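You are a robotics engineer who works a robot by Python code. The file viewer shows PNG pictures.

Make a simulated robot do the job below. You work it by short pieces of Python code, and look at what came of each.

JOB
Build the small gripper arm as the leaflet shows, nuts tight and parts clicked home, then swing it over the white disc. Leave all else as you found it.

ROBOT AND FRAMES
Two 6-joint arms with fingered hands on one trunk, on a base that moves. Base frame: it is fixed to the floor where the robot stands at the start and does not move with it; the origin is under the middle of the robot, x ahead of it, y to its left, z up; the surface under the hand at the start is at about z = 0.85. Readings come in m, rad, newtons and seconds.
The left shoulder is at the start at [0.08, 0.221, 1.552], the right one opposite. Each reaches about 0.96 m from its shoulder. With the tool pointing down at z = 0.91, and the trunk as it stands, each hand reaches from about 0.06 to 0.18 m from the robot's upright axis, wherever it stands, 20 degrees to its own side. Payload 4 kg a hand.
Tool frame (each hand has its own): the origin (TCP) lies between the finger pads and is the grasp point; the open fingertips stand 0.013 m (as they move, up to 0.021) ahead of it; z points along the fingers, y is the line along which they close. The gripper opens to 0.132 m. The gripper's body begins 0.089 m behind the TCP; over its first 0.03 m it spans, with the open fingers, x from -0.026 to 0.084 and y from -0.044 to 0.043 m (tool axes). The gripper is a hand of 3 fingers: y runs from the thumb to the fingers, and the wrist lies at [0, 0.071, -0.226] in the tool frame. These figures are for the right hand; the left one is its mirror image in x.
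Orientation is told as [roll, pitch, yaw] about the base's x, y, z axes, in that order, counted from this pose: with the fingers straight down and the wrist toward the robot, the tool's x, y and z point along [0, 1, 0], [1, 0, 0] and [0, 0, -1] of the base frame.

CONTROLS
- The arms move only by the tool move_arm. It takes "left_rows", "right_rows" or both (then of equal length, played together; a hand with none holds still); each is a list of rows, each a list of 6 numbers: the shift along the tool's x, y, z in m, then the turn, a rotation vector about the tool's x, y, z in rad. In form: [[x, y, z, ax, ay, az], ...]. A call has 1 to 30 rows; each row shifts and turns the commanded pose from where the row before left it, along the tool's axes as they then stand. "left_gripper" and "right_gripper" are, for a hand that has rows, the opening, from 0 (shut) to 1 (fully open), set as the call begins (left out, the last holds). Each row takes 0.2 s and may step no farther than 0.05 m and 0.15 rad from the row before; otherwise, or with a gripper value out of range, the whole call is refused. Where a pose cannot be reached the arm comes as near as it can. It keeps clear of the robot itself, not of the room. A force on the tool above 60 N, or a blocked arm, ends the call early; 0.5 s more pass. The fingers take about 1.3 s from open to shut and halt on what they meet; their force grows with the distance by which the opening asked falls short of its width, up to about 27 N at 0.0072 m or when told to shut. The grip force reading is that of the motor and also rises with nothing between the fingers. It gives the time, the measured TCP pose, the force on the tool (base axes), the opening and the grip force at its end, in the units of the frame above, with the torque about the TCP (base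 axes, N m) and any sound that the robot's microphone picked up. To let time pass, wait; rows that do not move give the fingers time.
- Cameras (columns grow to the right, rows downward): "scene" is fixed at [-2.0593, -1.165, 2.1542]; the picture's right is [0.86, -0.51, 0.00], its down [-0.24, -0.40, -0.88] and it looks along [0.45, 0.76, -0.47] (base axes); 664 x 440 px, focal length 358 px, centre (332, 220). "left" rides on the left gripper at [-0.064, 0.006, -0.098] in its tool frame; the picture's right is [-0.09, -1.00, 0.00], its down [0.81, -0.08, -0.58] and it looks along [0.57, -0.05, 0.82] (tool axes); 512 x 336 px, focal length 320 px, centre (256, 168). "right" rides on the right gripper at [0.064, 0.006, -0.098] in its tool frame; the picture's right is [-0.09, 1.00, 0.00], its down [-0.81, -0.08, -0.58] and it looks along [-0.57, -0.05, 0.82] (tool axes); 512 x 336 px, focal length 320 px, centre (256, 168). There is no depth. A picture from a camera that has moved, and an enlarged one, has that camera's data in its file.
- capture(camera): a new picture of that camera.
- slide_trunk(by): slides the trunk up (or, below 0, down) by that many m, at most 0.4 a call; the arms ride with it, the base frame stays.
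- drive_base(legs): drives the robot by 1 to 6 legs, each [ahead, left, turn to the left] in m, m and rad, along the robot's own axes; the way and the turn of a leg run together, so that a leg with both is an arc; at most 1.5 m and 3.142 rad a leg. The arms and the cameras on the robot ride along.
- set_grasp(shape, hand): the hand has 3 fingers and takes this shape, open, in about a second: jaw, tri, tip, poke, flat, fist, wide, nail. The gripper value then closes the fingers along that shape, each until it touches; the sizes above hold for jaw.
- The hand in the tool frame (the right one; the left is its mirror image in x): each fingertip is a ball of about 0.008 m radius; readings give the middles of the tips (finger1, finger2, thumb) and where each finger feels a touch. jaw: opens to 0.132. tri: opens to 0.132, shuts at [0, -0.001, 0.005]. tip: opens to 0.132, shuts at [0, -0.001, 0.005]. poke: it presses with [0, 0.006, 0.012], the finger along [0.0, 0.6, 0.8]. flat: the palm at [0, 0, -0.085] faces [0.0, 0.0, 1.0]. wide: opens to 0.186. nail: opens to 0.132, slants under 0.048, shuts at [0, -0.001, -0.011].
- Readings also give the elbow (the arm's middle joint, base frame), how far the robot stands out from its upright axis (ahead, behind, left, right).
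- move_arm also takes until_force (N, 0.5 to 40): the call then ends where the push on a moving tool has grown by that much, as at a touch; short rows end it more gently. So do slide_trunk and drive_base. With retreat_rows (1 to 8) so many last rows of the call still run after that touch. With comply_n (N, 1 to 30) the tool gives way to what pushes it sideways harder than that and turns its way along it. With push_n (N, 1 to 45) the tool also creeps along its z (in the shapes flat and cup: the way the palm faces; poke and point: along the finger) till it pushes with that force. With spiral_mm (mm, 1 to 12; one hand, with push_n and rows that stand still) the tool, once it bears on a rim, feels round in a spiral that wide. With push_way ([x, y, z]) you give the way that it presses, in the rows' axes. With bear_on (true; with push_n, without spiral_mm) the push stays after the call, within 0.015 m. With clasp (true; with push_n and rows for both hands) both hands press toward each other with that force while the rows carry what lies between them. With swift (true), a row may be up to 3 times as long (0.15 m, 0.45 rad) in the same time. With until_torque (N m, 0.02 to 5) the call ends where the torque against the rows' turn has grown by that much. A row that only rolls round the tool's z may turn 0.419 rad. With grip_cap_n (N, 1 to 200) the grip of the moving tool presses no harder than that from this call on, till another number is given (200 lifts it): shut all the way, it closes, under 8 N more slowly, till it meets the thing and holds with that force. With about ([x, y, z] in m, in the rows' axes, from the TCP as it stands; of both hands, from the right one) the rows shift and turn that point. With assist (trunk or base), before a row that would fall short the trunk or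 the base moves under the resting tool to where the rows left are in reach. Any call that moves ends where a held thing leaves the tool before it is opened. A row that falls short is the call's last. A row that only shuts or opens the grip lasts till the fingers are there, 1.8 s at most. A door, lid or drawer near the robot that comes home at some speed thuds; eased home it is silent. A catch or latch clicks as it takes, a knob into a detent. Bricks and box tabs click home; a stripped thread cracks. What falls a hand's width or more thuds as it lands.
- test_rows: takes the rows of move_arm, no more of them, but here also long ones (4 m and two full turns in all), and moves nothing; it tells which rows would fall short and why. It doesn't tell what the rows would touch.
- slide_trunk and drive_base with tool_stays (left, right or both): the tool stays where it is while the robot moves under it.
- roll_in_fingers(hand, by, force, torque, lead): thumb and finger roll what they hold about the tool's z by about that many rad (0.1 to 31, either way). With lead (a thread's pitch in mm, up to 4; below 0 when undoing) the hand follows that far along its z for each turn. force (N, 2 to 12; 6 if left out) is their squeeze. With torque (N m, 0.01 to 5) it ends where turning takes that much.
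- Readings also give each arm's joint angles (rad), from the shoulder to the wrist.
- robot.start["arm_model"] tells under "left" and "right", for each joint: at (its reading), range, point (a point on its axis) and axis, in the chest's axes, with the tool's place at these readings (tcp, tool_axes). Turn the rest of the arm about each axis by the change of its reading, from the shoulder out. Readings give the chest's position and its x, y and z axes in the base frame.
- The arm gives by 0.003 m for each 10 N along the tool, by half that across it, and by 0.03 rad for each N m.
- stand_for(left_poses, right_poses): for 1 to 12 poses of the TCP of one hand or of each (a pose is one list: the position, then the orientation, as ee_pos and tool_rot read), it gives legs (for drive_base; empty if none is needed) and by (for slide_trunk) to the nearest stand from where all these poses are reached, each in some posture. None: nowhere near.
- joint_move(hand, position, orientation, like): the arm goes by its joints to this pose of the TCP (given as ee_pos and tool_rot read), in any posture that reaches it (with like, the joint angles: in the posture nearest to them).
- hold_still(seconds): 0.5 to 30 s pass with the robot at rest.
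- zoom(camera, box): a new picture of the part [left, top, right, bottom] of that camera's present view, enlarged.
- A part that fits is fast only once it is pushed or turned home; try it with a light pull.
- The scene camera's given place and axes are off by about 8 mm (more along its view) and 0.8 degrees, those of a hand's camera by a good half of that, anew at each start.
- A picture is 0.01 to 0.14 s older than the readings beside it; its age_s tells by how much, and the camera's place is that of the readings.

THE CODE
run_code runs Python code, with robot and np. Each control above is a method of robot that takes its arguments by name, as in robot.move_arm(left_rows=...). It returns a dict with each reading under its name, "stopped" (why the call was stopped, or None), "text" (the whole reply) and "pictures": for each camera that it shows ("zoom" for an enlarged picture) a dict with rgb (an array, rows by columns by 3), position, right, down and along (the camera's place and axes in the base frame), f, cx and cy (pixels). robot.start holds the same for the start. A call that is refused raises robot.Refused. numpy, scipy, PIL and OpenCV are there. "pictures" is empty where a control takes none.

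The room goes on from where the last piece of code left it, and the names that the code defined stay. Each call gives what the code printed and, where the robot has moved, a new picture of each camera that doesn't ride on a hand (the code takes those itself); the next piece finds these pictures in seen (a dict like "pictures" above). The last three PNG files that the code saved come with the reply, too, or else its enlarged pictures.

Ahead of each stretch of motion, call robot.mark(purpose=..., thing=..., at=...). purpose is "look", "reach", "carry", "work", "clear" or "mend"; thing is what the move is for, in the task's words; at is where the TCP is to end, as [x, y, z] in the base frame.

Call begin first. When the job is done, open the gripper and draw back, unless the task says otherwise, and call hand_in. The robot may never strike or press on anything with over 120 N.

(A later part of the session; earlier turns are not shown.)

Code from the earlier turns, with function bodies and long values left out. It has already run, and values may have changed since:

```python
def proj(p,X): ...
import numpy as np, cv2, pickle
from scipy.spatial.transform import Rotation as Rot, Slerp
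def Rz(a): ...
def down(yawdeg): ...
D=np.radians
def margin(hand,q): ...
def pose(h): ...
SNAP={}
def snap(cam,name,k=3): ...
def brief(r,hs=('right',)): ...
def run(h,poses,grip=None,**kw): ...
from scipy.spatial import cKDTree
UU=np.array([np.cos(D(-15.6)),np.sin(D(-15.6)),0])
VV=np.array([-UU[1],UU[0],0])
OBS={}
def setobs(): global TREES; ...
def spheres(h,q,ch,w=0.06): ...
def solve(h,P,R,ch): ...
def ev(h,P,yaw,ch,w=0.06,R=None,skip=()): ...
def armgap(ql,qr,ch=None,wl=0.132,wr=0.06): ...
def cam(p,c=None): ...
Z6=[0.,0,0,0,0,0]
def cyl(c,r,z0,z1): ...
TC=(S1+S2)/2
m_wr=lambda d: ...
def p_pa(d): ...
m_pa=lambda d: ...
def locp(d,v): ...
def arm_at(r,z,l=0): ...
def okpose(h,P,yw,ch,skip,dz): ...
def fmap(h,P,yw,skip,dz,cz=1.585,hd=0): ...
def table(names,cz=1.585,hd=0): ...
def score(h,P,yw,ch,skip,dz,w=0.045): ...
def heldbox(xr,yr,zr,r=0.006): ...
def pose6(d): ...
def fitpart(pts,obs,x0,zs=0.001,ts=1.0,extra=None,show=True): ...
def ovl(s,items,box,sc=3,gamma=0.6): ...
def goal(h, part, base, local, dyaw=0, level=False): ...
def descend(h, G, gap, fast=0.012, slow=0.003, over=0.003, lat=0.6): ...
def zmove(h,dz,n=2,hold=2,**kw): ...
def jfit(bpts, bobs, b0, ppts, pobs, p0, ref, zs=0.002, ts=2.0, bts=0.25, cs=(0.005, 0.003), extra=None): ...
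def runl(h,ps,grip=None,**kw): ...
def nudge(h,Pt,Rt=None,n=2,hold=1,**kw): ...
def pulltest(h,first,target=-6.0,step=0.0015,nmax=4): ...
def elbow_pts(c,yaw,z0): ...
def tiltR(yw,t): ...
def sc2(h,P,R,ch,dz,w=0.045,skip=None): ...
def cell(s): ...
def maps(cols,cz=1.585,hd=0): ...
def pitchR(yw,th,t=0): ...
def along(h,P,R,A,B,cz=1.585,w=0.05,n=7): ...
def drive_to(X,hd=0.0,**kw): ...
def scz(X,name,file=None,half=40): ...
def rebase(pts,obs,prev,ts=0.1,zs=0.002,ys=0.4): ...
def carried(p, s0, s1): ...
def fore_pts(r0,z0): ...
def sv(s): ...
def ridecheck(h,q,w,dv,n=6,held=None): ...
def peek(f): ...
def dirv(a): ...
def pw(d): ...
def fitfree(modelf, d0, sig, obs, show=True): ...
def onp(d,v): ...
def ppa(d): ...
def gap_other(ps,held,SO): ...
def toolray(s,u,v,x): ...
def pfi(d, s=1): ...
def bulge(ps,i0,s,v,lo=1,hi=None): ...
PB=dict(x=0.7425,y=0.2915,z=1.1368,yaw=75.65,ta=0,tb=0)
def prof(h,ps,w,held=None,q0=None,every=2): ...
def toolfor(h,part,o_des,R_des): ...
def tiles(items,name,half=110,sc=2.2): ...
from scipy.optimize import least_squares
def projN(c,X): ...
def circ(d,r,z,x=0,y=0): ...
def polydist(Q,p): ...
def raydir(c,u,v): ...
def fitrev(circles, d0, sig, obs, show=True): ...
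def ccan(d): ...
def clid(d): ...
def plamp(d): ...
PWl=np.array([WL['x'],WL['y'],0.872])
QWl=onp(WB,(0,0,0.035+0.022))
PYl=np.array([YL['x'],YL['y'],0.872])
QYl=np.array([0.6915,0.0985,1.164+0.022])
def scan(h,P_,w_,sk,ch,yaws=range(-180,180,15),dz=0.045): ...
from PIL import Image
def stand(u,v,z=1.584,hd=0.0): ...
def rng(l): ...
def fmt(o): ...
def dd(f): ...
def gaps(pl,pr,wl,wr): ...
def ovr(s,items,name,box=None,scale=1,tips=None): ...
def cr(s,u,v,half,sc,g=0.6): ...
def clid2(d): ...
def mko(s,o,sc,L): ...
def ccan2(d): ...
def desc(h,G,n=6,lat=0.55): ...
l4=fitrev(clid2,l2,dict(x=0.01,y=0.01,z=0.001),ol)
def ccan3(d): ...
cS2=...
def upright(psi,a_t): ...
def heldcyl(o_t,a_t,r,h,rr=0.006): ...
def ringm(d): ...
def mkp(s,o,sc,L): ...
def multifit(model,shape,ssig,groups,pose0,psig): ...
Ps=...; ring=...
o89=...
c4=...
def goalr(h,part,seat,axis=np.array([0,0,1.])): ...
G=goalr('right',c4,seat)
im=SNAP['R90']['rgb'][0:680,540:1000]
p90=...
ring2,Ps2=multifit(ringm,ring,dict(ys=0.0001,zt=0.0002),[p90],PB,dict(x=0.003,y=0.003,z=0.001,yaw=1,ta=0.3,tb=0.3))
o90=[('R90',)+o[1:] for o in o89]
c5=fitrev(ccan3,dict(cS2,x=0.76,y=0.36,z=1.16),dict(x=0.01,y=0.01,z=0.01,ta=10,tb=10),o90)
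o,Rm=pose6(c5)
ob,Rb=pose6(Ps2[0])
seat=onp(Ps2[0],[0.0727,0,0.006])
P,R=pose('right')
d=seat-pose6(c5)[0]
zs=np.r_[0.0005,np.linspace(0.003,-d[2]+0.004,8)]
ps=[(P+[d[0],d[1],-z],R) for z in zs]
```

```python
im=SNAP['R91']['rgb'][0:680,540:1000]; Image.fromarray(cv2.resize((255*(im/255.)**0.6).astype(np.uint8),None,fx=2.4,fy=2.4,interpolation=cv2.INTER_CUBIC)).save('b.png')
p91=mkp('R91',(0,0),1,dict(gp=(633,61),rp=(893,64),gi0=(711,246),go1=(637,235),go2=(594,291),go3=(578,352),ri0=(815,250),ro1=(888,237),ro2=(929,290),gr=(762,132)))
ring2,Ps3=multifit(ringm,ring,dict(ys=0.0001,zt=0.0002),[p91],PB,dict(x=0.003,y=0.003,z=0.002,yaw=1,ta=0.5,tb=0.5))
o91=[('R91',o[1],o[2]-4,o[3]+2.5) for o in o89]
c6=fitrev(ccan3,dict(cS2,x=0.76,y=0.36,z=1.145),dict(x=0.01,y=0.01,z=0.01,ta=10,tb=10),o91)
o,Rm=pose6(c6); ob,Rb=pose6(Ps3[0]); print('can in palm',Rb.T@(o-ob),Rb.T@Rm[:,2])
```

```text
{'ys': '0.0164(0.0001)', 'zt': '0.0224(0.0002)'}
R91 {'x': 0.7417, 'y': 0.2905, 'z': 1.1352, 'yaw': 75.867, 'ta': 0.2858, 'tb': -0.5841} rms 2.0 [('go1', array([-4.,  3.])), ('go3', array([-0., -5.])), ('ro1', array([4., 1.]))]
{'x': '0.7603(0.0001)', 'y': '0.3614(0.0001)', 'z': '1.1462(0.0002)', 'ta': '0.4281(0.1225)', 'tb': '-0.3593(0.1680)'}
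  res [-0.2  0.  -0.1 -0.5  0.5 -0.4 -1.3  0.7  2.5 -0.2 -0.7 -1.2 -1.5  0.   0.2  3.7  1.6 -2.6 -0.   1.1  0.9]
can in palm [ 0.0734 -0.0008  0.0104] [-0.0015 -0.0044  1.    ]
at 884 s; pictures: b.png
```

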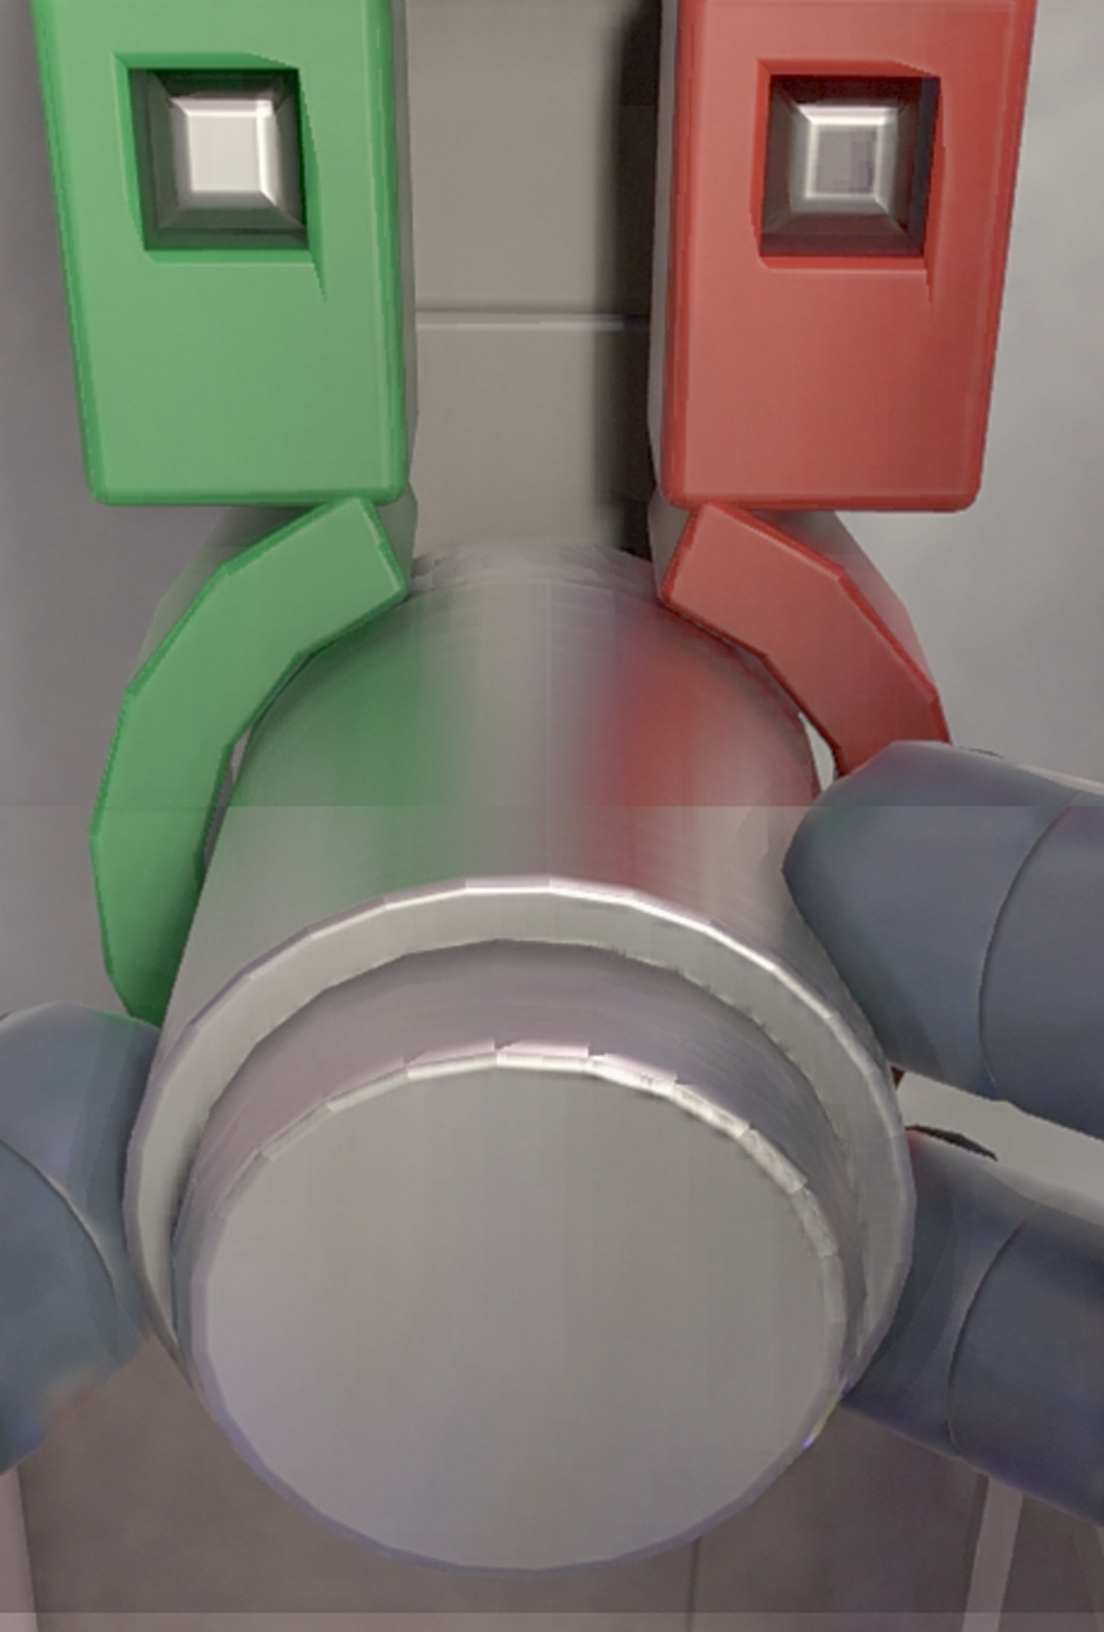

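```python
P0=pose('right')[0].copy()
r=zmove('right',0.003,n=1,hold=3)
print(pose('right')[0]-P0)
```

```text
> right joints allow a turn about the tool's z of: [0.698, -0.873]
 t=884.8 right pos [0.7591, 0.3612, 1.1913] rpy [  1.7  -0.7 171.7] F [1.3, 3.1, -1.8] M [0.01, -0.11, -0.01] w 0.0316 gf 27.4
    {'right_mean force': [0.4, 2.51, -1.12], 'right_touch': [[0.0104, 0.0168, 0.0044], [-0.0101, 0.0159, 0.0042], [-0.0004, -0.0175, 0.0028]]}
[-0.0009  0.0003  0.0011]
at 885 s; pictures: scene
```

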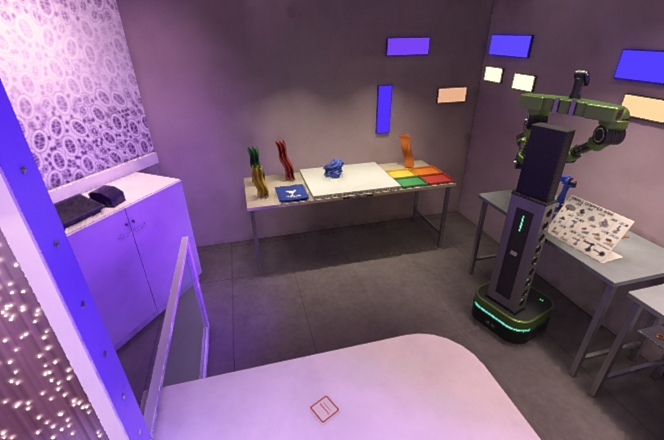

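```python
r=zmove('right',0.0016,n=1,hold=3)
print(pose('right')[0]-P0)
```

```text
> right joints allow a turn about the tool's z of: [0.698, -0.873]
 t=885.6 right pos [0.759, 0.3611, 1.1917] rpy [  1.7  -0.7 171.7] F [0.4, 3.2, -2.9] M [0.03, -0.12, 0.01] w 0.0316 gf 27.1
    {'right_mean force': [0.46, 3.52, -2.89], 'right_touch': [[0.0098, 0.0168, 0.0043], [-0.0087, 0.0157, 0.0049], [-0.0009, -0.018, 0.0031]]}
[-0.001   0.0002  0.0015]
at 886 s; pictures: scene
```

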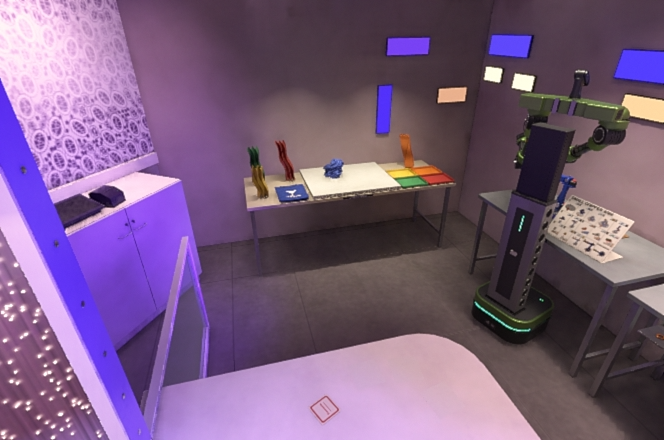

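```python
P,R=pose('right')
robot.mark(purpose='clear',thing='grey can',at=[float(P[0]),float(P[1]),float(P[2]+0.045)])
r=brief(robot.move_arm(right_rows=[Z6]*3,right_gripper=0.055/0.132))
print(r['right_fingertips'])
if r['right_width']>0.05 and abs(r['right_ft_force'][2])<1.5:
    P,R=pose('right')
    r=run('right',[(P+[0,0,d],R) for d in (0.008,0.022,0.038,0.048)])
    snap('right','R92'); snap('left','L18')
    Image.fromarray(np.hstack([cr('L17',780,390,220,1.7,0.55),cr('L18',780,390,220,1.7,0.55)])).save('b.png')
    Image.fromarray(SNAP['R92']['rgb']).save('a.png')
    print(r['left_fingertips'],r['left_touch'],r['left_width'])
```

```text
> right joints allow a turn about the tool's z of: [0.698, -0.873]
 t=887.6 right pos [0.7583, 0.3607, 1.1925] rpy [  1.8  -0.9 171.6] F [0.3, -0.1, 0.2] M [0.01, 0.02, 0.03] w 0.0545 gf 0.1
    {'right_mean force': [0.28, 1.68, -0.55]}
[[0.0113, 0.036, 0.0045], [-0.0119, 0.0364, 0.0049], [-0.0007, -0.0365, 0.0051]]
  > right joints allow a turn about the tool's z of: [0.873, -0.873]
 t=889.0 right pos [0.7595, 0.3613, 1.2422] rpy [  1.8  -0.9 171.6] F [0.1, 0.6, 1.2] M [0.0, 0.0, 0.03] w 0.0545 gf 0.0
[[-0.0117, 0.0169, 0.0043], [0.0119, 0.013, 0.0042], [0.0001, -0.0147, 0.0034]] [[-0.0084, 0.0133, 0.0065], [0.0071, 0.0103, 0.008], [-0.0008, -0.0104, 0.0044]] 0.0168
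at 889 s; pictures: scene, L18.png, b.png, a.png
```

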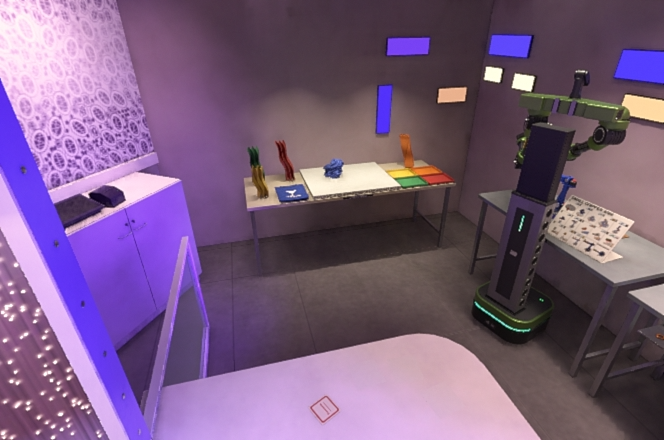

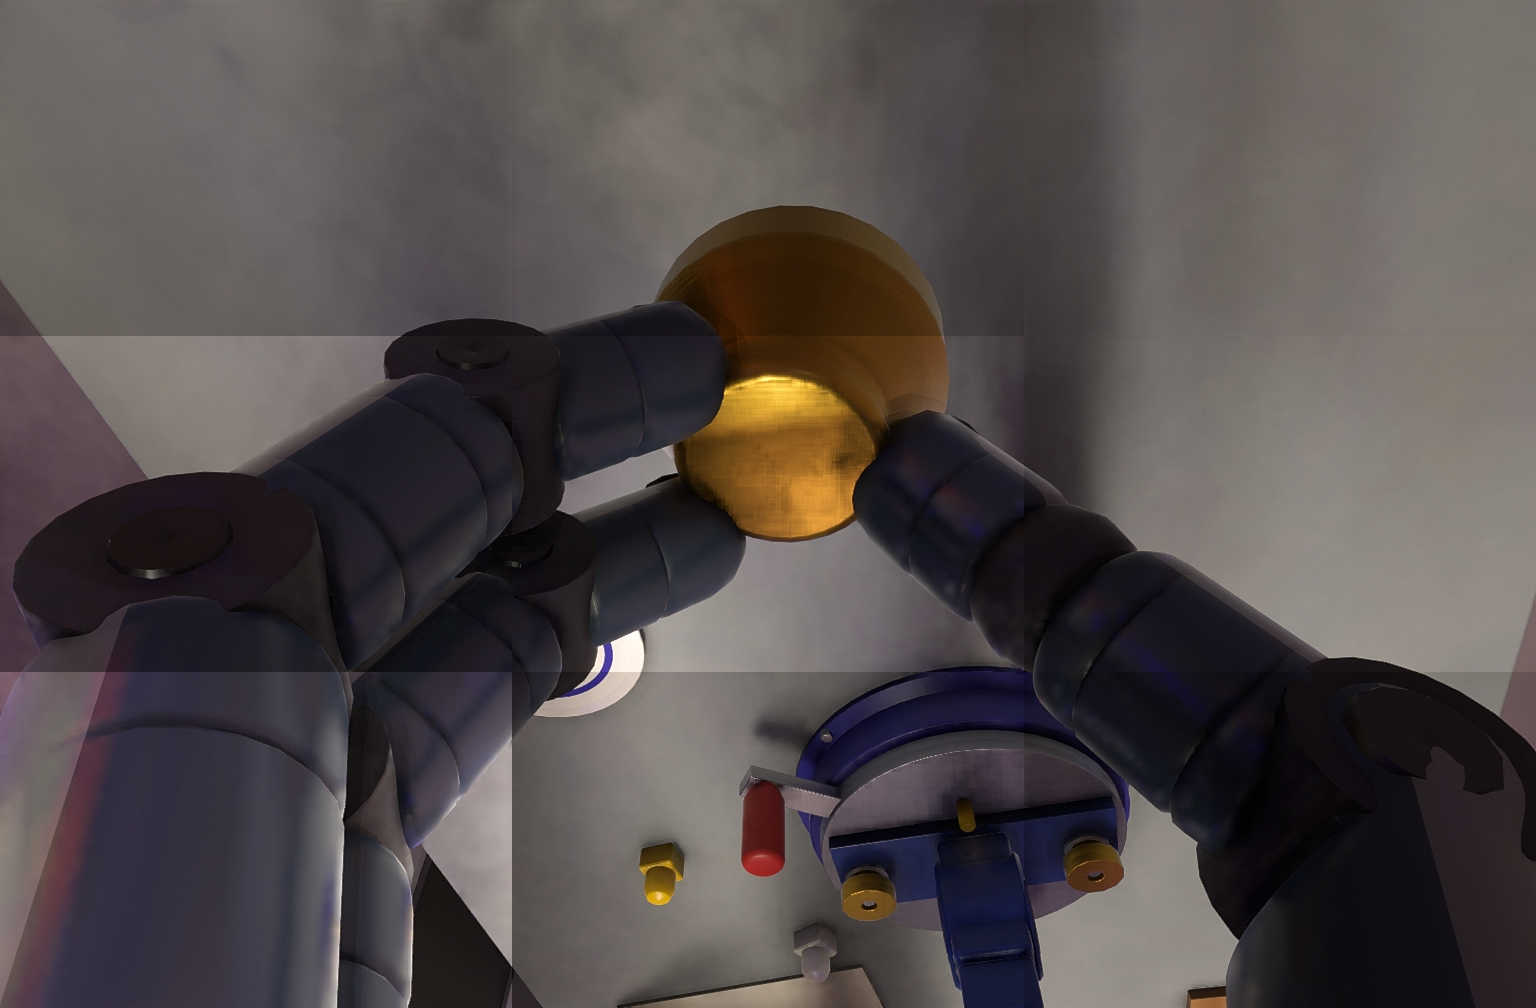

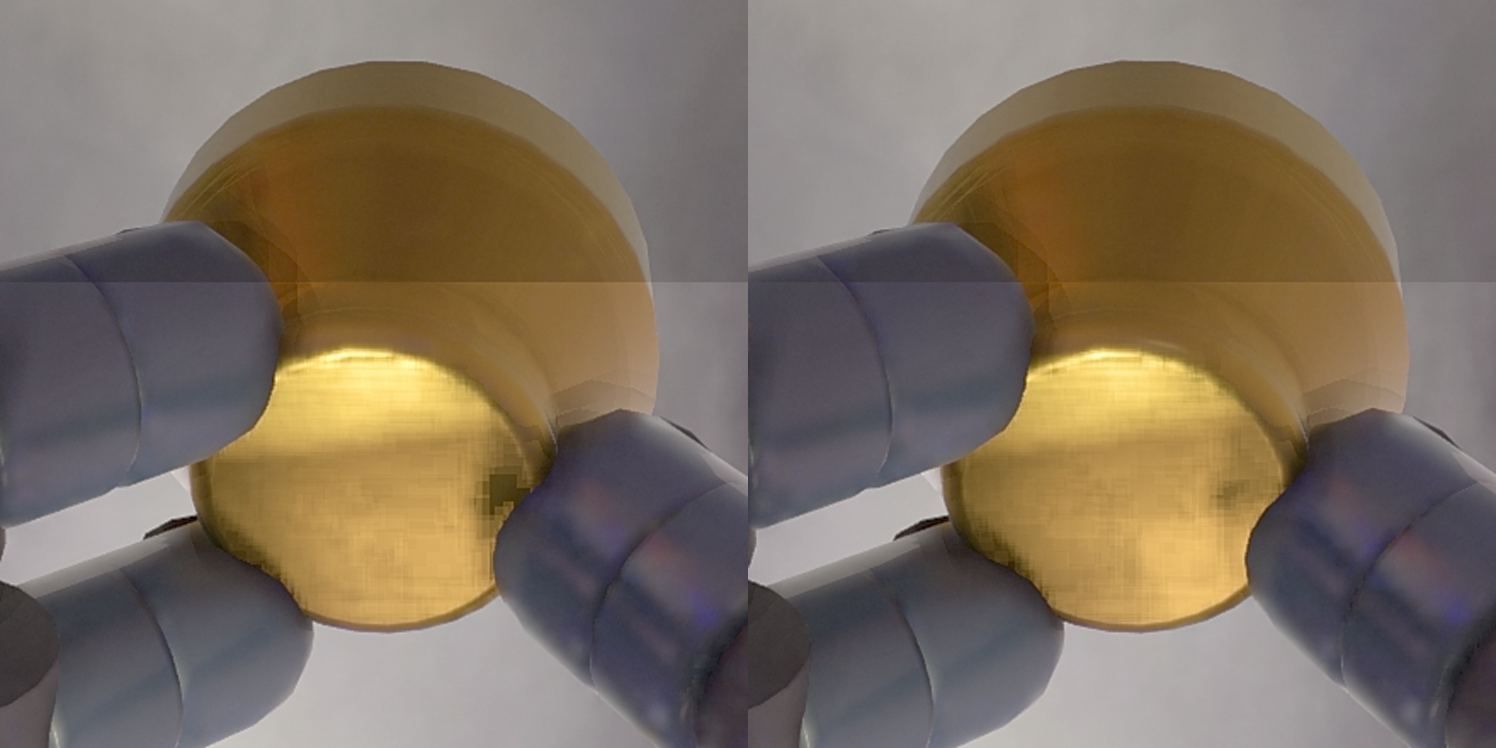

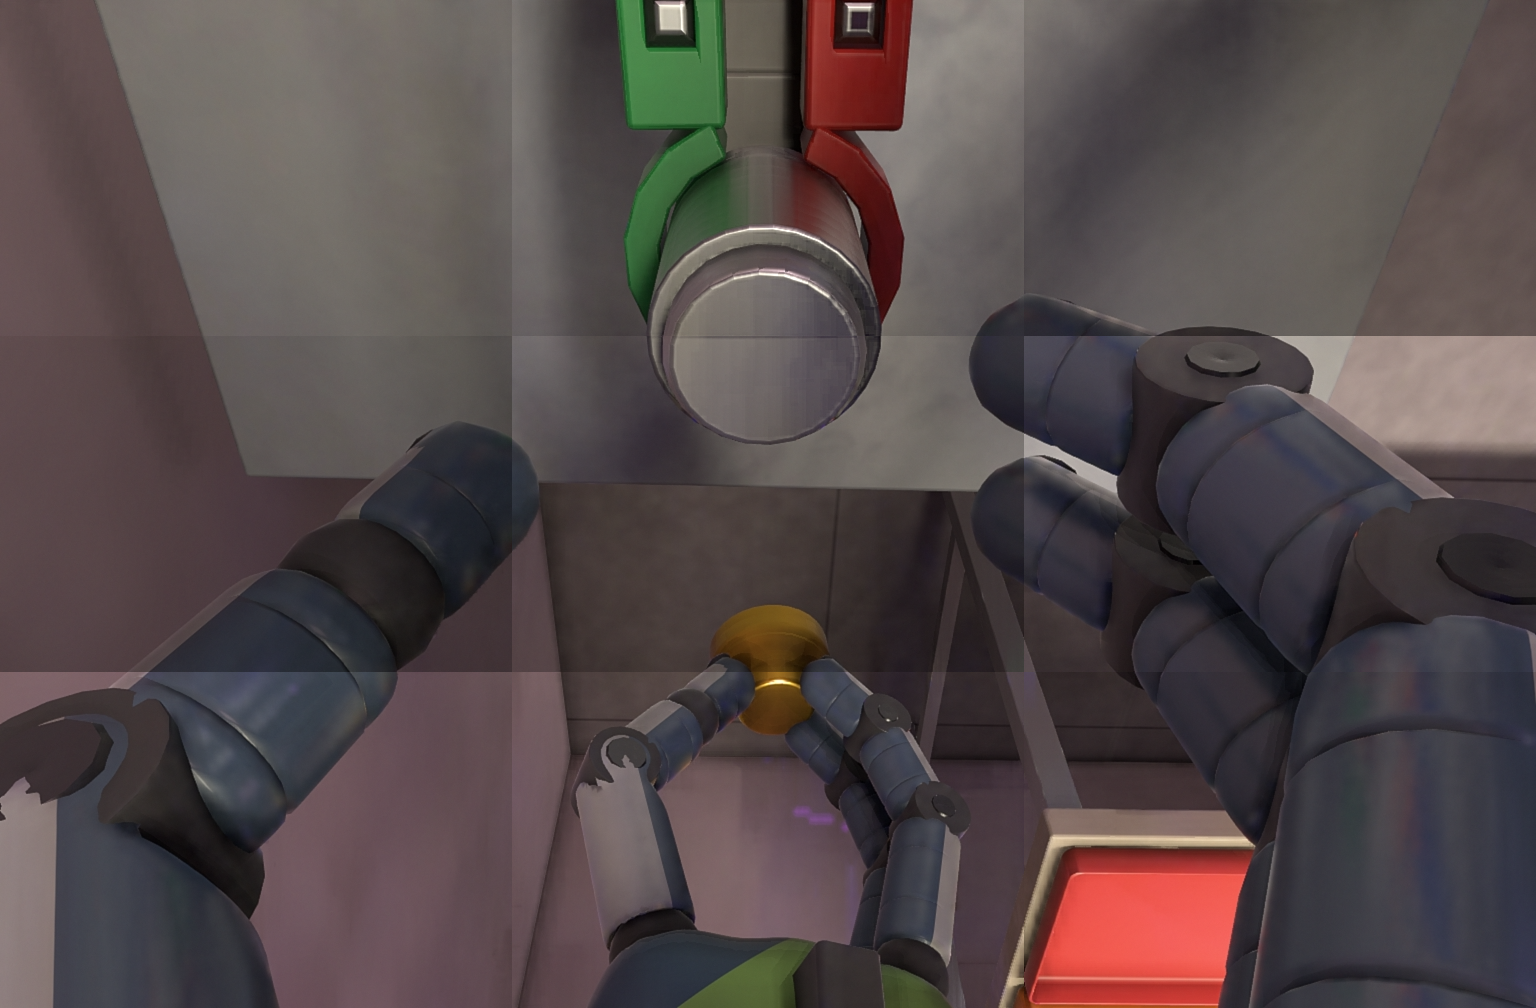

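```python
Image.fromarray(cr('R92',765,225,225,3,0.6)).save('a.png')
Xd=np.array([0.548,0.328,0.851])
T=[]
for s in SNAP:
    p=cam(s); d=Xd-p['position']
    if d@p['along']<=0: continue
    u=proj(p,Xd); H,W=p['rgb'].shape[:2]
    if 60<u[0]<W-60 and 60<u[1]<H-60 and p['cam']!='scene':
        T.append((s,np.round(u),round(p['f']*0.08/np.linalg.norm(d))))
print(T)
```

```text
[('L1', array([330., 783.]), 134), ('L2', array([233., 385.]), 183), ('R5', array([1402.,  619.]), 200), ('L3', array([224., 390.]), 182), ('R6', array([1421.,  647.]), 204), ('L4', array([224., 390.]), 182), ('L5', array([228., 386.]), 182), ('L6', array([228., 387.]), 182), ('L7', array([223., 194.]), 200), ('R18', array([1347.,  725.]), 180), ('R19', array([1414.,  843.]), 194), ('R23', array([1235.,  419.]), 153), ('L8', array([222., 186.]), 199), ('R24', array([1225.,  447.]), 160), ('L9', array([225., 184.]), 199), ('L10', array([228., 183.]), 199), ('R25', array([1245.,  475.]), 165), ('R29', array([1184.,  368.]), 143), ('R30', array([1206.,  390.]), 147), ('R31', array([1202.,  415.]), 150), ('L11', array([224., 187.]), 200), ('R32', array([1210.,  417.]), 151), ('L12', array([546., 870.]), 129), ('R37', array([1221.,  278.]), 153), ('R38', array([1188.,  283.]), 155), ('R39', array([1214.,  303.]), 160), ('R44', array([1174.,  337.]), 136), ('R45', array([1161.,  379.]), 143), ('L17', array([544., 639.]), 148), ('L18', array([544., 639.]), 148)]
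at 889 s; pictures: a.png
```

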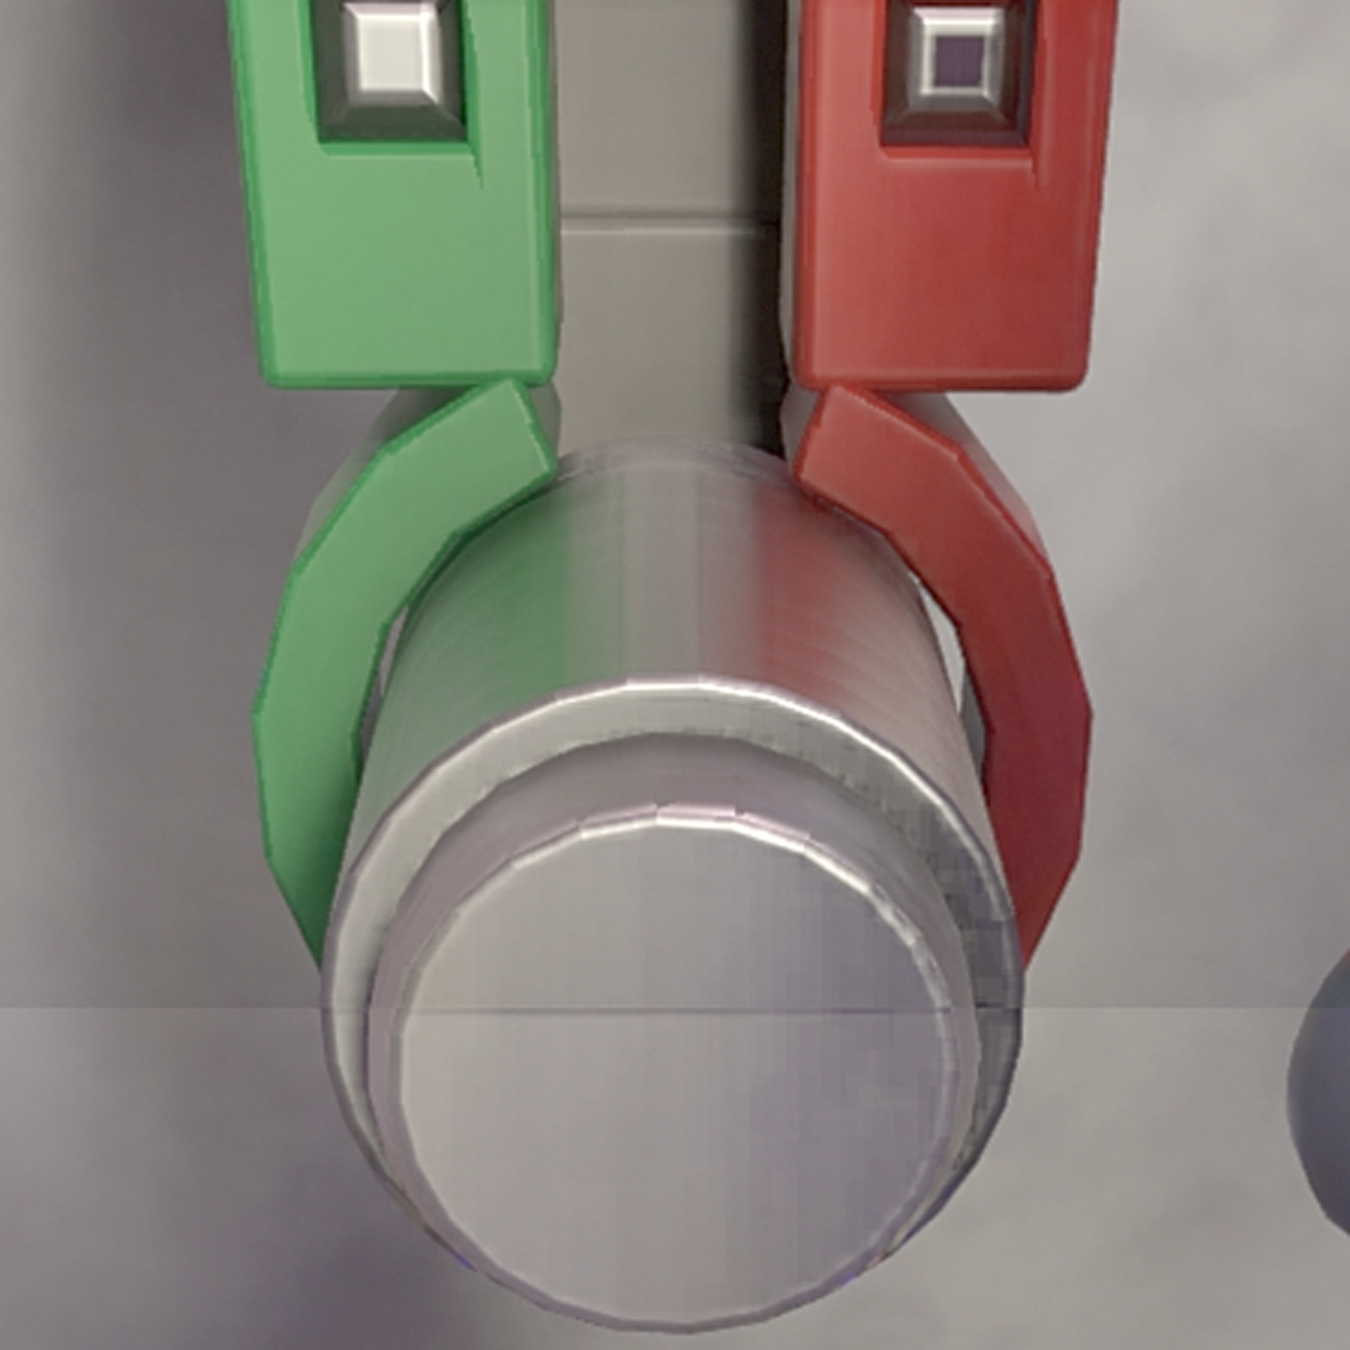

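```python
p92=mkp('R92',(540,0),3,dict(gp=(392,57),rp=(957,61),gi0=(556,470),gi1=(458,535),gi2=(387,627),gi3=(360,735),go1=(385,449),go2=(293,573),go3=(253,717),go4=(266,857),ri0=(794,477),ri1=(888,533),ri2=(955,622),ri3=(985,733),ro1=(962,450),ro2=(1052,573),ro3=(1093,713),ro4=(1080,856),gr=(665,223)))
ring2,Ps4=multifit(ringm,ring,dict(ys=0.0001,zt=0.0002),[p92],PB,dict(x=0.003,y=0.003,z=0.002,yaw=1,ta=0.3,tb=0.3))
o92=mko('R92',(540,0),3,{'b':[(665,438)],'s':[(321,1000),(1024,1000),(665,676)],'i':[(333,1000),(665,688)],'k':[(665,732),(500,762),(820,765)],'u':[(690,805),(680,1333)],'t':[(403,1070),(945,1070),(690,822),(680,1322)],'side:b':[(380,700),(345,850),(950,680),(995,845)]})
c7=fitrev(ccan3,dict(cS2,x=0.76,y=0.36,z=1.145),dict(x=0.01,y=0.01,z=0.01,ta=10,tb=10),o92)
o,Rm=pose6(c7); ob,Rb=pose6(Ps4[0]); print('can in palm',Rb.T@(o-ob),Rb.T@Rm[:,2])
# disc
def disc(s):
    p=cam(s); u=proj(p,Xd); im=SNAP[s]['rgb'].astype(np.float32); g=im.mean(2)
    Z=np.zeros((241,241),np.float32); xs=np.linspace(-0.06,0.06,241)
    XX,YY=np.meshgrid(xs+Xd[0],xs+Xd[1]); Pw=np.stack([XX,YY,np.full_like(XX,0.852)],-1).reshape(-1,3)
    d=Pw-p['position']; z=d@p['along']; U=(p['cx']+p['f']*(d@p['right'])/z-0.5).reshape(241,241).astype(np.float32); V=(p['cy']+p['f']*(d@p['down'])/z-0.5).reshape(241,241).astype(np.float32)
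    return cv2.remap(SNAP[s]['rgb'],U,V,cv2.INTER_LINEAR)
T=[]
for s in ['L1','L7','L10','L12','R23','R29','R37','R44','R45','L18']:
    t=disc(s).copy(); 
    bl=(t[...,2].astype(int)-t[...,0]>35); yy,xx=np.nonzero(bl)
    if len(xx)>200:
        f=least_squares(lambda v:np.hypot(xx-v[0],yy-v[1])-v[2],[120,120,55],loss='soft_l1'); c=(f.x[:2]-120)*0.0005+Xd[:2]
        print(s,c,f.x[2]*0.0005,len(xx),np.abs(f.fun).mean())
    cv2.drawMarker(t,(120,120),(0,255,0)); cv2.putText(t,s,(3,15),0,0.5,(255,255,0),1); T.append(t)
Image.fromarray(np.vstack([np.hstack(T[:5]),np.hstack(T[5:])])).save('v.png')
```

```text
{'ys': '0.0163(0.0001)', 'zt': '0.0223(0.0002)'}
R92 {'x': 0.7421, 'y': 0.2899, 'z': 1.1358, 'yaw': 76.0493, 'ta': 0.0887, 'tb': -0.27} rms 0.9 []
{'x': '0.7600(0.0002)', 'y': '0.3611(0.0002)', 'z': '1.1458(0.0004)', 'ta': '-0.1962(0.2281)', 'tb': '0.0141(0.2369)'}
  res [-0.4 -0.3  0.2 -1.8  0.2  1.  -0.9  4.9 -0.1 -1.5  0.4 -1.  -0.3  1.  -0.6  0.7  0.4  0.5  0.5]
can in palm [ 0.0734 -0.0003  0.0098] [ 0.006  -0.0036  1.    ]
L1 [0.5473 0.3264] 0.03348743287878207 3157 1.877709906598404
L7 [0.5483 0.3273] 0.033668343861153735 3174 1.9827471434704662
L10 [0.5455 0.3251] 0.033832534798868365 3285 1.9639050584064053
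L12 [0.5435 0.3187] 0.03380314698389526 3259 1.9258959385283956
R23 [0.547  0.3263] 0.03358381108315594 1705 1.8872462313294078
R29 [0.5486 0.3275] 0.033662335541154505 1384 1.8242309571318867
R37 [0.5478 0.3261] 0.03356817348752823 3157 1.8749725997934994
R44 [0.548 0.327] 0.033532379894484314 1934 1.7805163785958402
R45 [0.549  0.3271] 0.03352961472188783 1252 1.844469726139647
L18 [0.5432 0.3227] 0.034874011452712295 760 1.848077110944825
at 889 s; pictures: v.png
```

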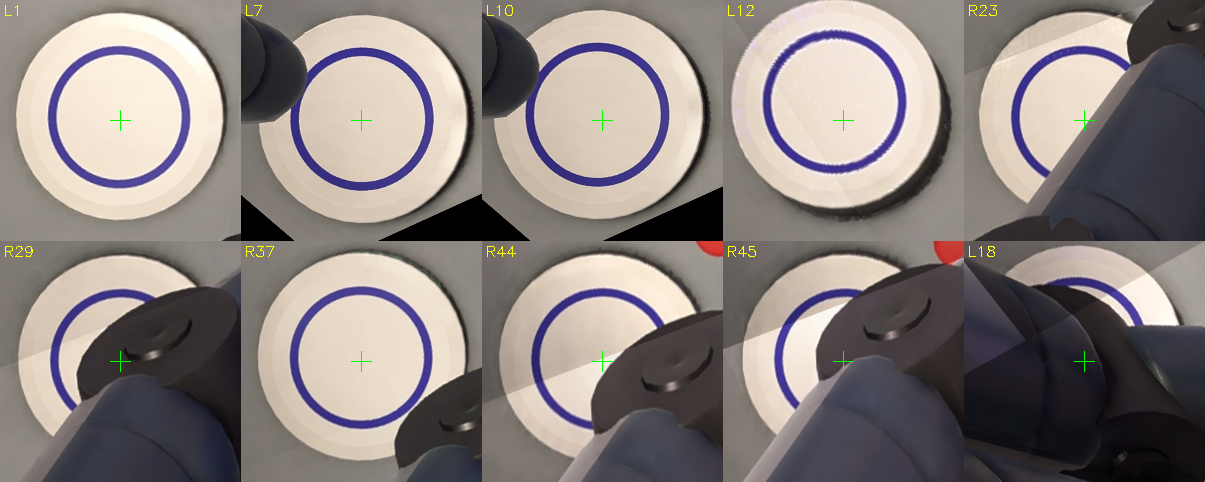

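```python
CANP=np.array([0.760,0.361,1.145]); DISC=np.array([0.548,0.327]); TC3=np.r_[TC[:2],0]
OBS['can2']=cyl(CANP,0.0195,1.145,1.203); setobs()
ROT=['handle','tt','shoulder','nutA','nutB','motor','upper','elbow','fore','smotor2','wrist2','palm2','green2','red2','can2']
extra=np.vstack([cyl(CANP,0.021,1.195,1.224),cyl(QWl,0.012,1.1625,1.198),cyl(QYl,0.012,1.164,1.2)])
rotT=cKDTree(np.vstack([OBS[k] for k in ROT if k not in('handle',)]+[extra]))
fixT={k:TREES[k] for k in ('leaflet','tray')}
HP=np.array([0.613,0.211,0.922])
def swing(h,psi0,ch,w=0.03,ths=(0,12,25,37,50),lean=None,dz=0,follow=1):
    mm=9; cc=(9,''); 
    for th in ths:
        Rr=Rz(D(th)); P=TC3+Rr@(HP-TC3)+[0,0,dz]; R=Rz(D(th*follow))@(down(psi0) if lean is None else lean)
        q,e=solve(h,P,R,ch)
        if e>1e-3: return None
        S=np.vstack(spheres(h,q,ch,w)); mm=min(mm,margin(h,q))
        L=(S[:,:3]-TC3)@Rr+TC3
        cc=min(cc,((rotT.query(L)[0]-S[:,3]).min(),'arm%d'%th))
        for k,t in fixT.items(): cc=min(cc,((t.query(S[:,:3])[0]-S[:,3]).min(),k+str(th)))
    return mm,cc
for u,v in [(0.134,0.185),(0.134,0.12),(0.1,0.2),(0.18,0.17)]:
    ch=stand(u,v); print('==',u,v)
    for h in ('left','right'):
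        out=[]
        for psi in range(60,300,15):
            o=swing(h,psi,ch)
            if o and o[0]>0.05 and o[1][0]>0.005: out.append('%d(%.1f/%d %s)'%(psi,o[0],o[1][0]*1000,o[1][1]))
        print(' ',h,' '.join(out))
```

```text
== 0.134 0.185
  left 75(0.3/17 arm50) 165(0.1/16 arm37) 180(0.4/16 arm37) 195(0.2/18 arm25) 210(0.1/21 arm12)
  right 90(0.1/24 arm25) 105(0.2/20 arm0) 120(0.3/18 arm0) 135(0.5/16 arm50) 150(0.2/16 arm50) 240(0.4/13 leaflet50) 255(0.3/14 leaflet50) 270(0.2/10 arm0)
== 0.134 0.12
  left 60(0.2/5 arm50) 75(0.4/20 arm50) 90(0.1/24 arm12) 180(0.3/16 arm50) 195(0.3/18 arm37) 210(0.2/21 arm37)
  right 60(0.1/7 arm0) 75(0.1/25 arm0) 90(0.2/24 arm25) 105(0.3/20 arm12) 120(0.4/18 arm50) 135(0.5/16 arm50) 150(0.4/16 arm25) 255(0.4/5 leaflet50) 270(0.3/8 arm0)
== 0.1 0.2
  left 75(0.3/17 arm50) 165(0.1/16 arm25) 180(0.4/16 arm12) 195(0.3/18 arm0) 210(0.1/21 arm37)
  right 75(0.1/26 arm25) 90(0.2/24 arm12) 105(0.3/20 arm0) 120(0.4/18 arm50) 135(0.5/16 arm50) 150(0.1/16 arm25) 165(0.1/16 arm0) 195(0.1/18 arm0) 225(0.1/20 leaflet50) 240(0.4/20 leaflet50) 255(0.3/19 arm12) 270(0.1/11 arm0)
== 0.18 0.17
  left 75(0.3/17 arm50) 135(0.1/16 arm37) 150(0.1/16 arm25) 165(0.1/16 arm25) 180(0.3/16 arm12) 195(0.2/18 arm50) 210(0.1/21 arm50)
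  right 90(0.1/24 arm25) 105(0.2/20 arm12) 120(0.3/18 arm0) 135(0.4/16 arm0) 150(0.4/16 arm50) 270(0.2/6 leaflet50)
at 889 s; pictures: none, as the robot has not moved
```

```python
ol18=mko('L18',(560-748/1.7,170),1.7,{'b':[(1140,61),(1030,88),(1270,97),(1370,192),(945,165)],'s':[(1140,106),(1000,140),(1270,140),(1409,365)],'t':[(1120,348),(958,480),(1245,400),(1140,624)],'side:k':[(941,470),(1306,430)]})
l6=fitrev(clid2,dict(l4,x=0.795,y=0.515,z=1.095),dict(x=0.01,y=0.01,z=0.01,ta=10,tb=10),ol18)
P,R=pose('left'); o,Rm=pose6(l6); ol_t,al_t=R.T@(o-SNAP['L18']['P']),R.T@Rm[:,2]; print(ol_t,al_t)
LSEAT=np.array([0.760,0.361,1.145+0.0495])
for u,v in [(0.134,0.185),(0.12,0.14),(0.09,0.17),(0.06,0.17)]:
    ch=stand(u,v); print('==',u,v); out=[]
    for psi in range(105,240,15):
        Rt=upright(psi,al_t); o=[ev('left',LSEAT+[0,0,dz]-Rt@ol_t,psi,ch,w=0.035,R=Rt) for dz in (0,0.03)]
        if all(o): out.append('%d(%.2f,%.2f)'%(psi,o[0][0],o[1][0]))
    print(' Qlid',' '.join(out)); out=[]
    for psi in range(105,240,15):
        o=[ev('left',np.array([0.733,0.2565,1.1625+0.03+dz]),psi,ch,w=0.03) for dz in (0,0.03)]
        if all(o): out.append('%d(%.2f,%.2f,%d)'%(psi,o[0][0],o[1][0],o[0][1][0]*1000))
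    print(' Qwl l',' '.join(out))
    print(' wl l',fmt(scan('left',PWl+[0,0,0.008],0.035,('wl',),ch,yaws=range(30,170,15))))
    print(' wl r',fmt(scan('right',PWl+[0,0,0.008],0.035,('wl',),ch,yaws=range(60,200,10))))
    print(' yl r',fmt(scan('right',PYl+[0,0,0.008],0.035,('yl',),ch,yaws=[140,170,200])),'Qyl r',fmt(scan('right',QYl+[0,0,0.008],0.03,('elbow',),ch,yaws=[135,150,165,180,195],dz=0.03)),'Qwl r',fmt(scan('right',QWl+[0,0,0.008],0.03,('wrist2',),ch,yaws=[135,150,165,180,195],dz=0.03)))
    print(' swing',swing('right',125,ch),swing('left',180,ch))
```

```text
{'x': '0.7962(0.0001)', 'y': '0.5184(0.0002)', 'z': '1.0940(0.0004)', 'ta': '-1.7599(0.3635)', 'tb': '-4.1494(0.3662)'}
  res [ 2.1  0.9 -1.  -1.2 -3.   0.8  0.4 -0.2  0.9  0.4  1.  -0.6  0.2 -2.7 -0.3]
[-0.0024 -0.001   0.0302] [ 0.0242  0.0779 -0.9967]
== 0.134 0.185
 Qlid 120(0.06,0.00) 135(0.15,0.09) 150(0.22,0.15) 165(0.06,0.04) 195(0.09,0.07) 210(0.24,0.16) 225(0.17,0.10)
 Qwl l 105(0.14,0.07,8) 120(0.25,0.18,9) 135(0.34,0.26,8) 150(0.13,0.11,8) 180(0.06,0.04,11) 195(0.28,0.26,11) 210(0.28,0.21,10) 225(0.17,0.11,9)
 wl l 45(0.5/14) 60(0.6/21) 75(0.8/22) 90(0.8/24) 105(0.5/22) 120(0.1/14)
 wl r 90(0.1/20) 150(0.7/13)
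 yl r 140(0.4/70) 170(0.8/66) 200(0.5/63) Qyl r 150(0.1/30) 165(0.2/30) 180(0.2/28) Qwl r 180(0.4/14)
 swing (np.float64(0.37941254319669127), (np.float64(0.017756337254998623), 'arm50')) (np.float64(0.3788900708149996), (np.float64(0.016246652115185896), 'arm37'))
== 0.12 0.14
 Qlid 120(0.06,0.01) 135(0.16,0.10) 150(0.24,0.18) 165(0.13,0.11) 195(0.03,0.02) 210(0.24,0.22) 225(0.23,0.16)
 Qwl l 105(0.11,0.06,8) 120(0.23,0.17,9) 135(0.33,0.26,8) 150(0.21,0.18,8) 195(0.21,0.19,11) 210(0.33,0.26,10) 225(0.23,0.17,9)
 wl l 45(0.4/14) 60(0.6/21) 75(0.7/22) 90(0.9/24) 105(0.6/22) 120(0.3/14)
 wl r 90(0.1/20) 150(0.8/13)
 yl r 140(0.4/70) 170(0.8/66) 200(0.5/63) Qyl r 150(0.1/30) 165(0.2/30) 180(0.2/28) Qwl r 180(0.4/14)
 swing (np.float64(0.42892092502889834), (np.float64(0.017756272091884615), 'arm50')) (np.float64(0.33044160629243446), (np.float64(0.01624665522149541), 'arm37'))
== 0.09 0.17
 Qlid 120(0.12,0.06) 135(0.22,0.15) 150(0.29,0.22) 165(0.07,0.06) 195(0.09,0.08) 210(0.30,0.24) 225(0.24,0.17)
 Qwl l 105(0.18,0.12,8) 120(0.29,0.23,9) 135(0.38,0.31,8) 150(0.16,0.14,8) 180(0.04,0.03,11) 195(0.28,0.25,11) 210(0.34,0.27,10) 225(0.23,0.17,9)
 wl l 45(0.5/14) 60(0.6/21) 75(0.8/22) 90(0.9/24) 105(0.6/22) 120(0.2/14)
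 wl r 80(0.1/23) 90(0.2/20) 150(0.8/13)
 yl r 140(0.5/70) 170(0.8/66) 200(0.4/63) Qyl r 150(0.2/30) 165(0.3/30) 180(0.2/28) Qwl r 180(0.4/14)
 swing (np.float64(0.4594332735758131), (np.float64(0.017756266850733907), 'arm50')) (np.float64(0.4249760453158551), (np.float64(0.01624665131528747), 'arm25'))
== 0.06 0.17
 Qlid 105(0.06,0.01) 120(0.17,0.12) 135(0.27,0.21) 150(0.29,0.27) 165(0.07,0.06) 195(0.11,0.10) 210(0.33,0.28) 225(0.28,0.22)
 Qwl l 105(0.22,0.16,8) 120(0.33,0.27,9) 135(0.39,0.36,8) 150(0.16,0.14,8) 180(0.05,0.04,11) 195(0.29,0.27,11) 210(0.38,0.31,10) 225(0.27,0.21,9)
 wl l 45(0.5/14) 60(0.6/21) 75(0.8/22) 90(0.9/24) 105(0.6/22) 120(0.3/14)
 wl r 80(0.1/23) 90(0.2/20) 150(0.9/13)
 yl r 140(0.5/70) 170(0.9/66) 200(0.3/63) Qyl r 135(0.1/28) 150(0.2/30) 165(0.3/30) 180(0.1/28) Qwl r 180(0.4/14)
 swing (np.float64(0.5145828626084514), (np.float64(0.017756278547244583), 'arm37')) (np.float64(0.41347201869467565), (np.float64(0.01624665134936737), 'arm12'))
at 889 s; pictures: none, as the robot has not moved
```

```python
ok=True
for f in (0,0.33,0.66,1):
    ch=stand(0.268+f*(0.09-0.268),0.112+f*(0.17-0.112)); qs_=[]
    for h in ('left','right'):
        P,R=pose(h); o=ev(h,P,0,ch,w=0.05,R=R); qs_.append(o[2]); print(h,round(o[0],2),np.round(o[1][0],3),o[1][1],end=' | ')
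        ok&=o[0]>0.1 and o[1][0]>0.015
    g=armgap(qs_[0],qs_[1],ch,0.02,0.055); print(round(g,3)); ok&=g>0.04
if ok:
    robot.mark(purpose='carry',thing='brass lid',at=[float(v) for v in LSEAT+[0,0,0.029]])
    r=drive_to(0.09*UU+0.17*VV,tool_stays='both')
    print(r['left_joint angles'],r['right_joint angles'])
```

```text
left 0.25 0.102 can2 | right 0.34 0.028 can2 | 0.062
left 0.34 0.102 can2 | right 0.39 0.028 can2 | 0.069
left 0.43 0.102 can2 | right 0.45 0.028 can2 | 0.069
left 0.53 0.102 can2 | right 0.53 0.028 can2 | 0.068
 t=893.6 left pos [0.7928, 0.5136, 1.123] rpy [  0.5   0.1 145.4] F [0.9, -0.7, 0.8] M [0.0, -0.01, 0.0] w 0.0161 gf 26.5
    {'left_touch': [[-0.0089, 0.0122, 0.0059], [0.0071, 0.0098, 0.0066], [-0.0014, -0.0114, 0.0048]]}
 t=893.6 right pos [0.7592, 0.3593, 1.2414] rpy [  1.8  -0.8 171.8] F [0.0, 0.5, 0.2] M [0.0, 0.0, 0.01] w 0.0545 gf 0.1
base [ 0.1291  0.141  -0.    ] u,v [0.0864 0.1705] chest [0.1378, 0.1425, 1.584]
[0.363, 0.513, 0.0, 1.389, 0.564, -1.478, 2.25] [-0.766, 0.934, 0.0, 0.983, -0.541, -1.48, -2.318]
at 894 s; pictures: scene
```

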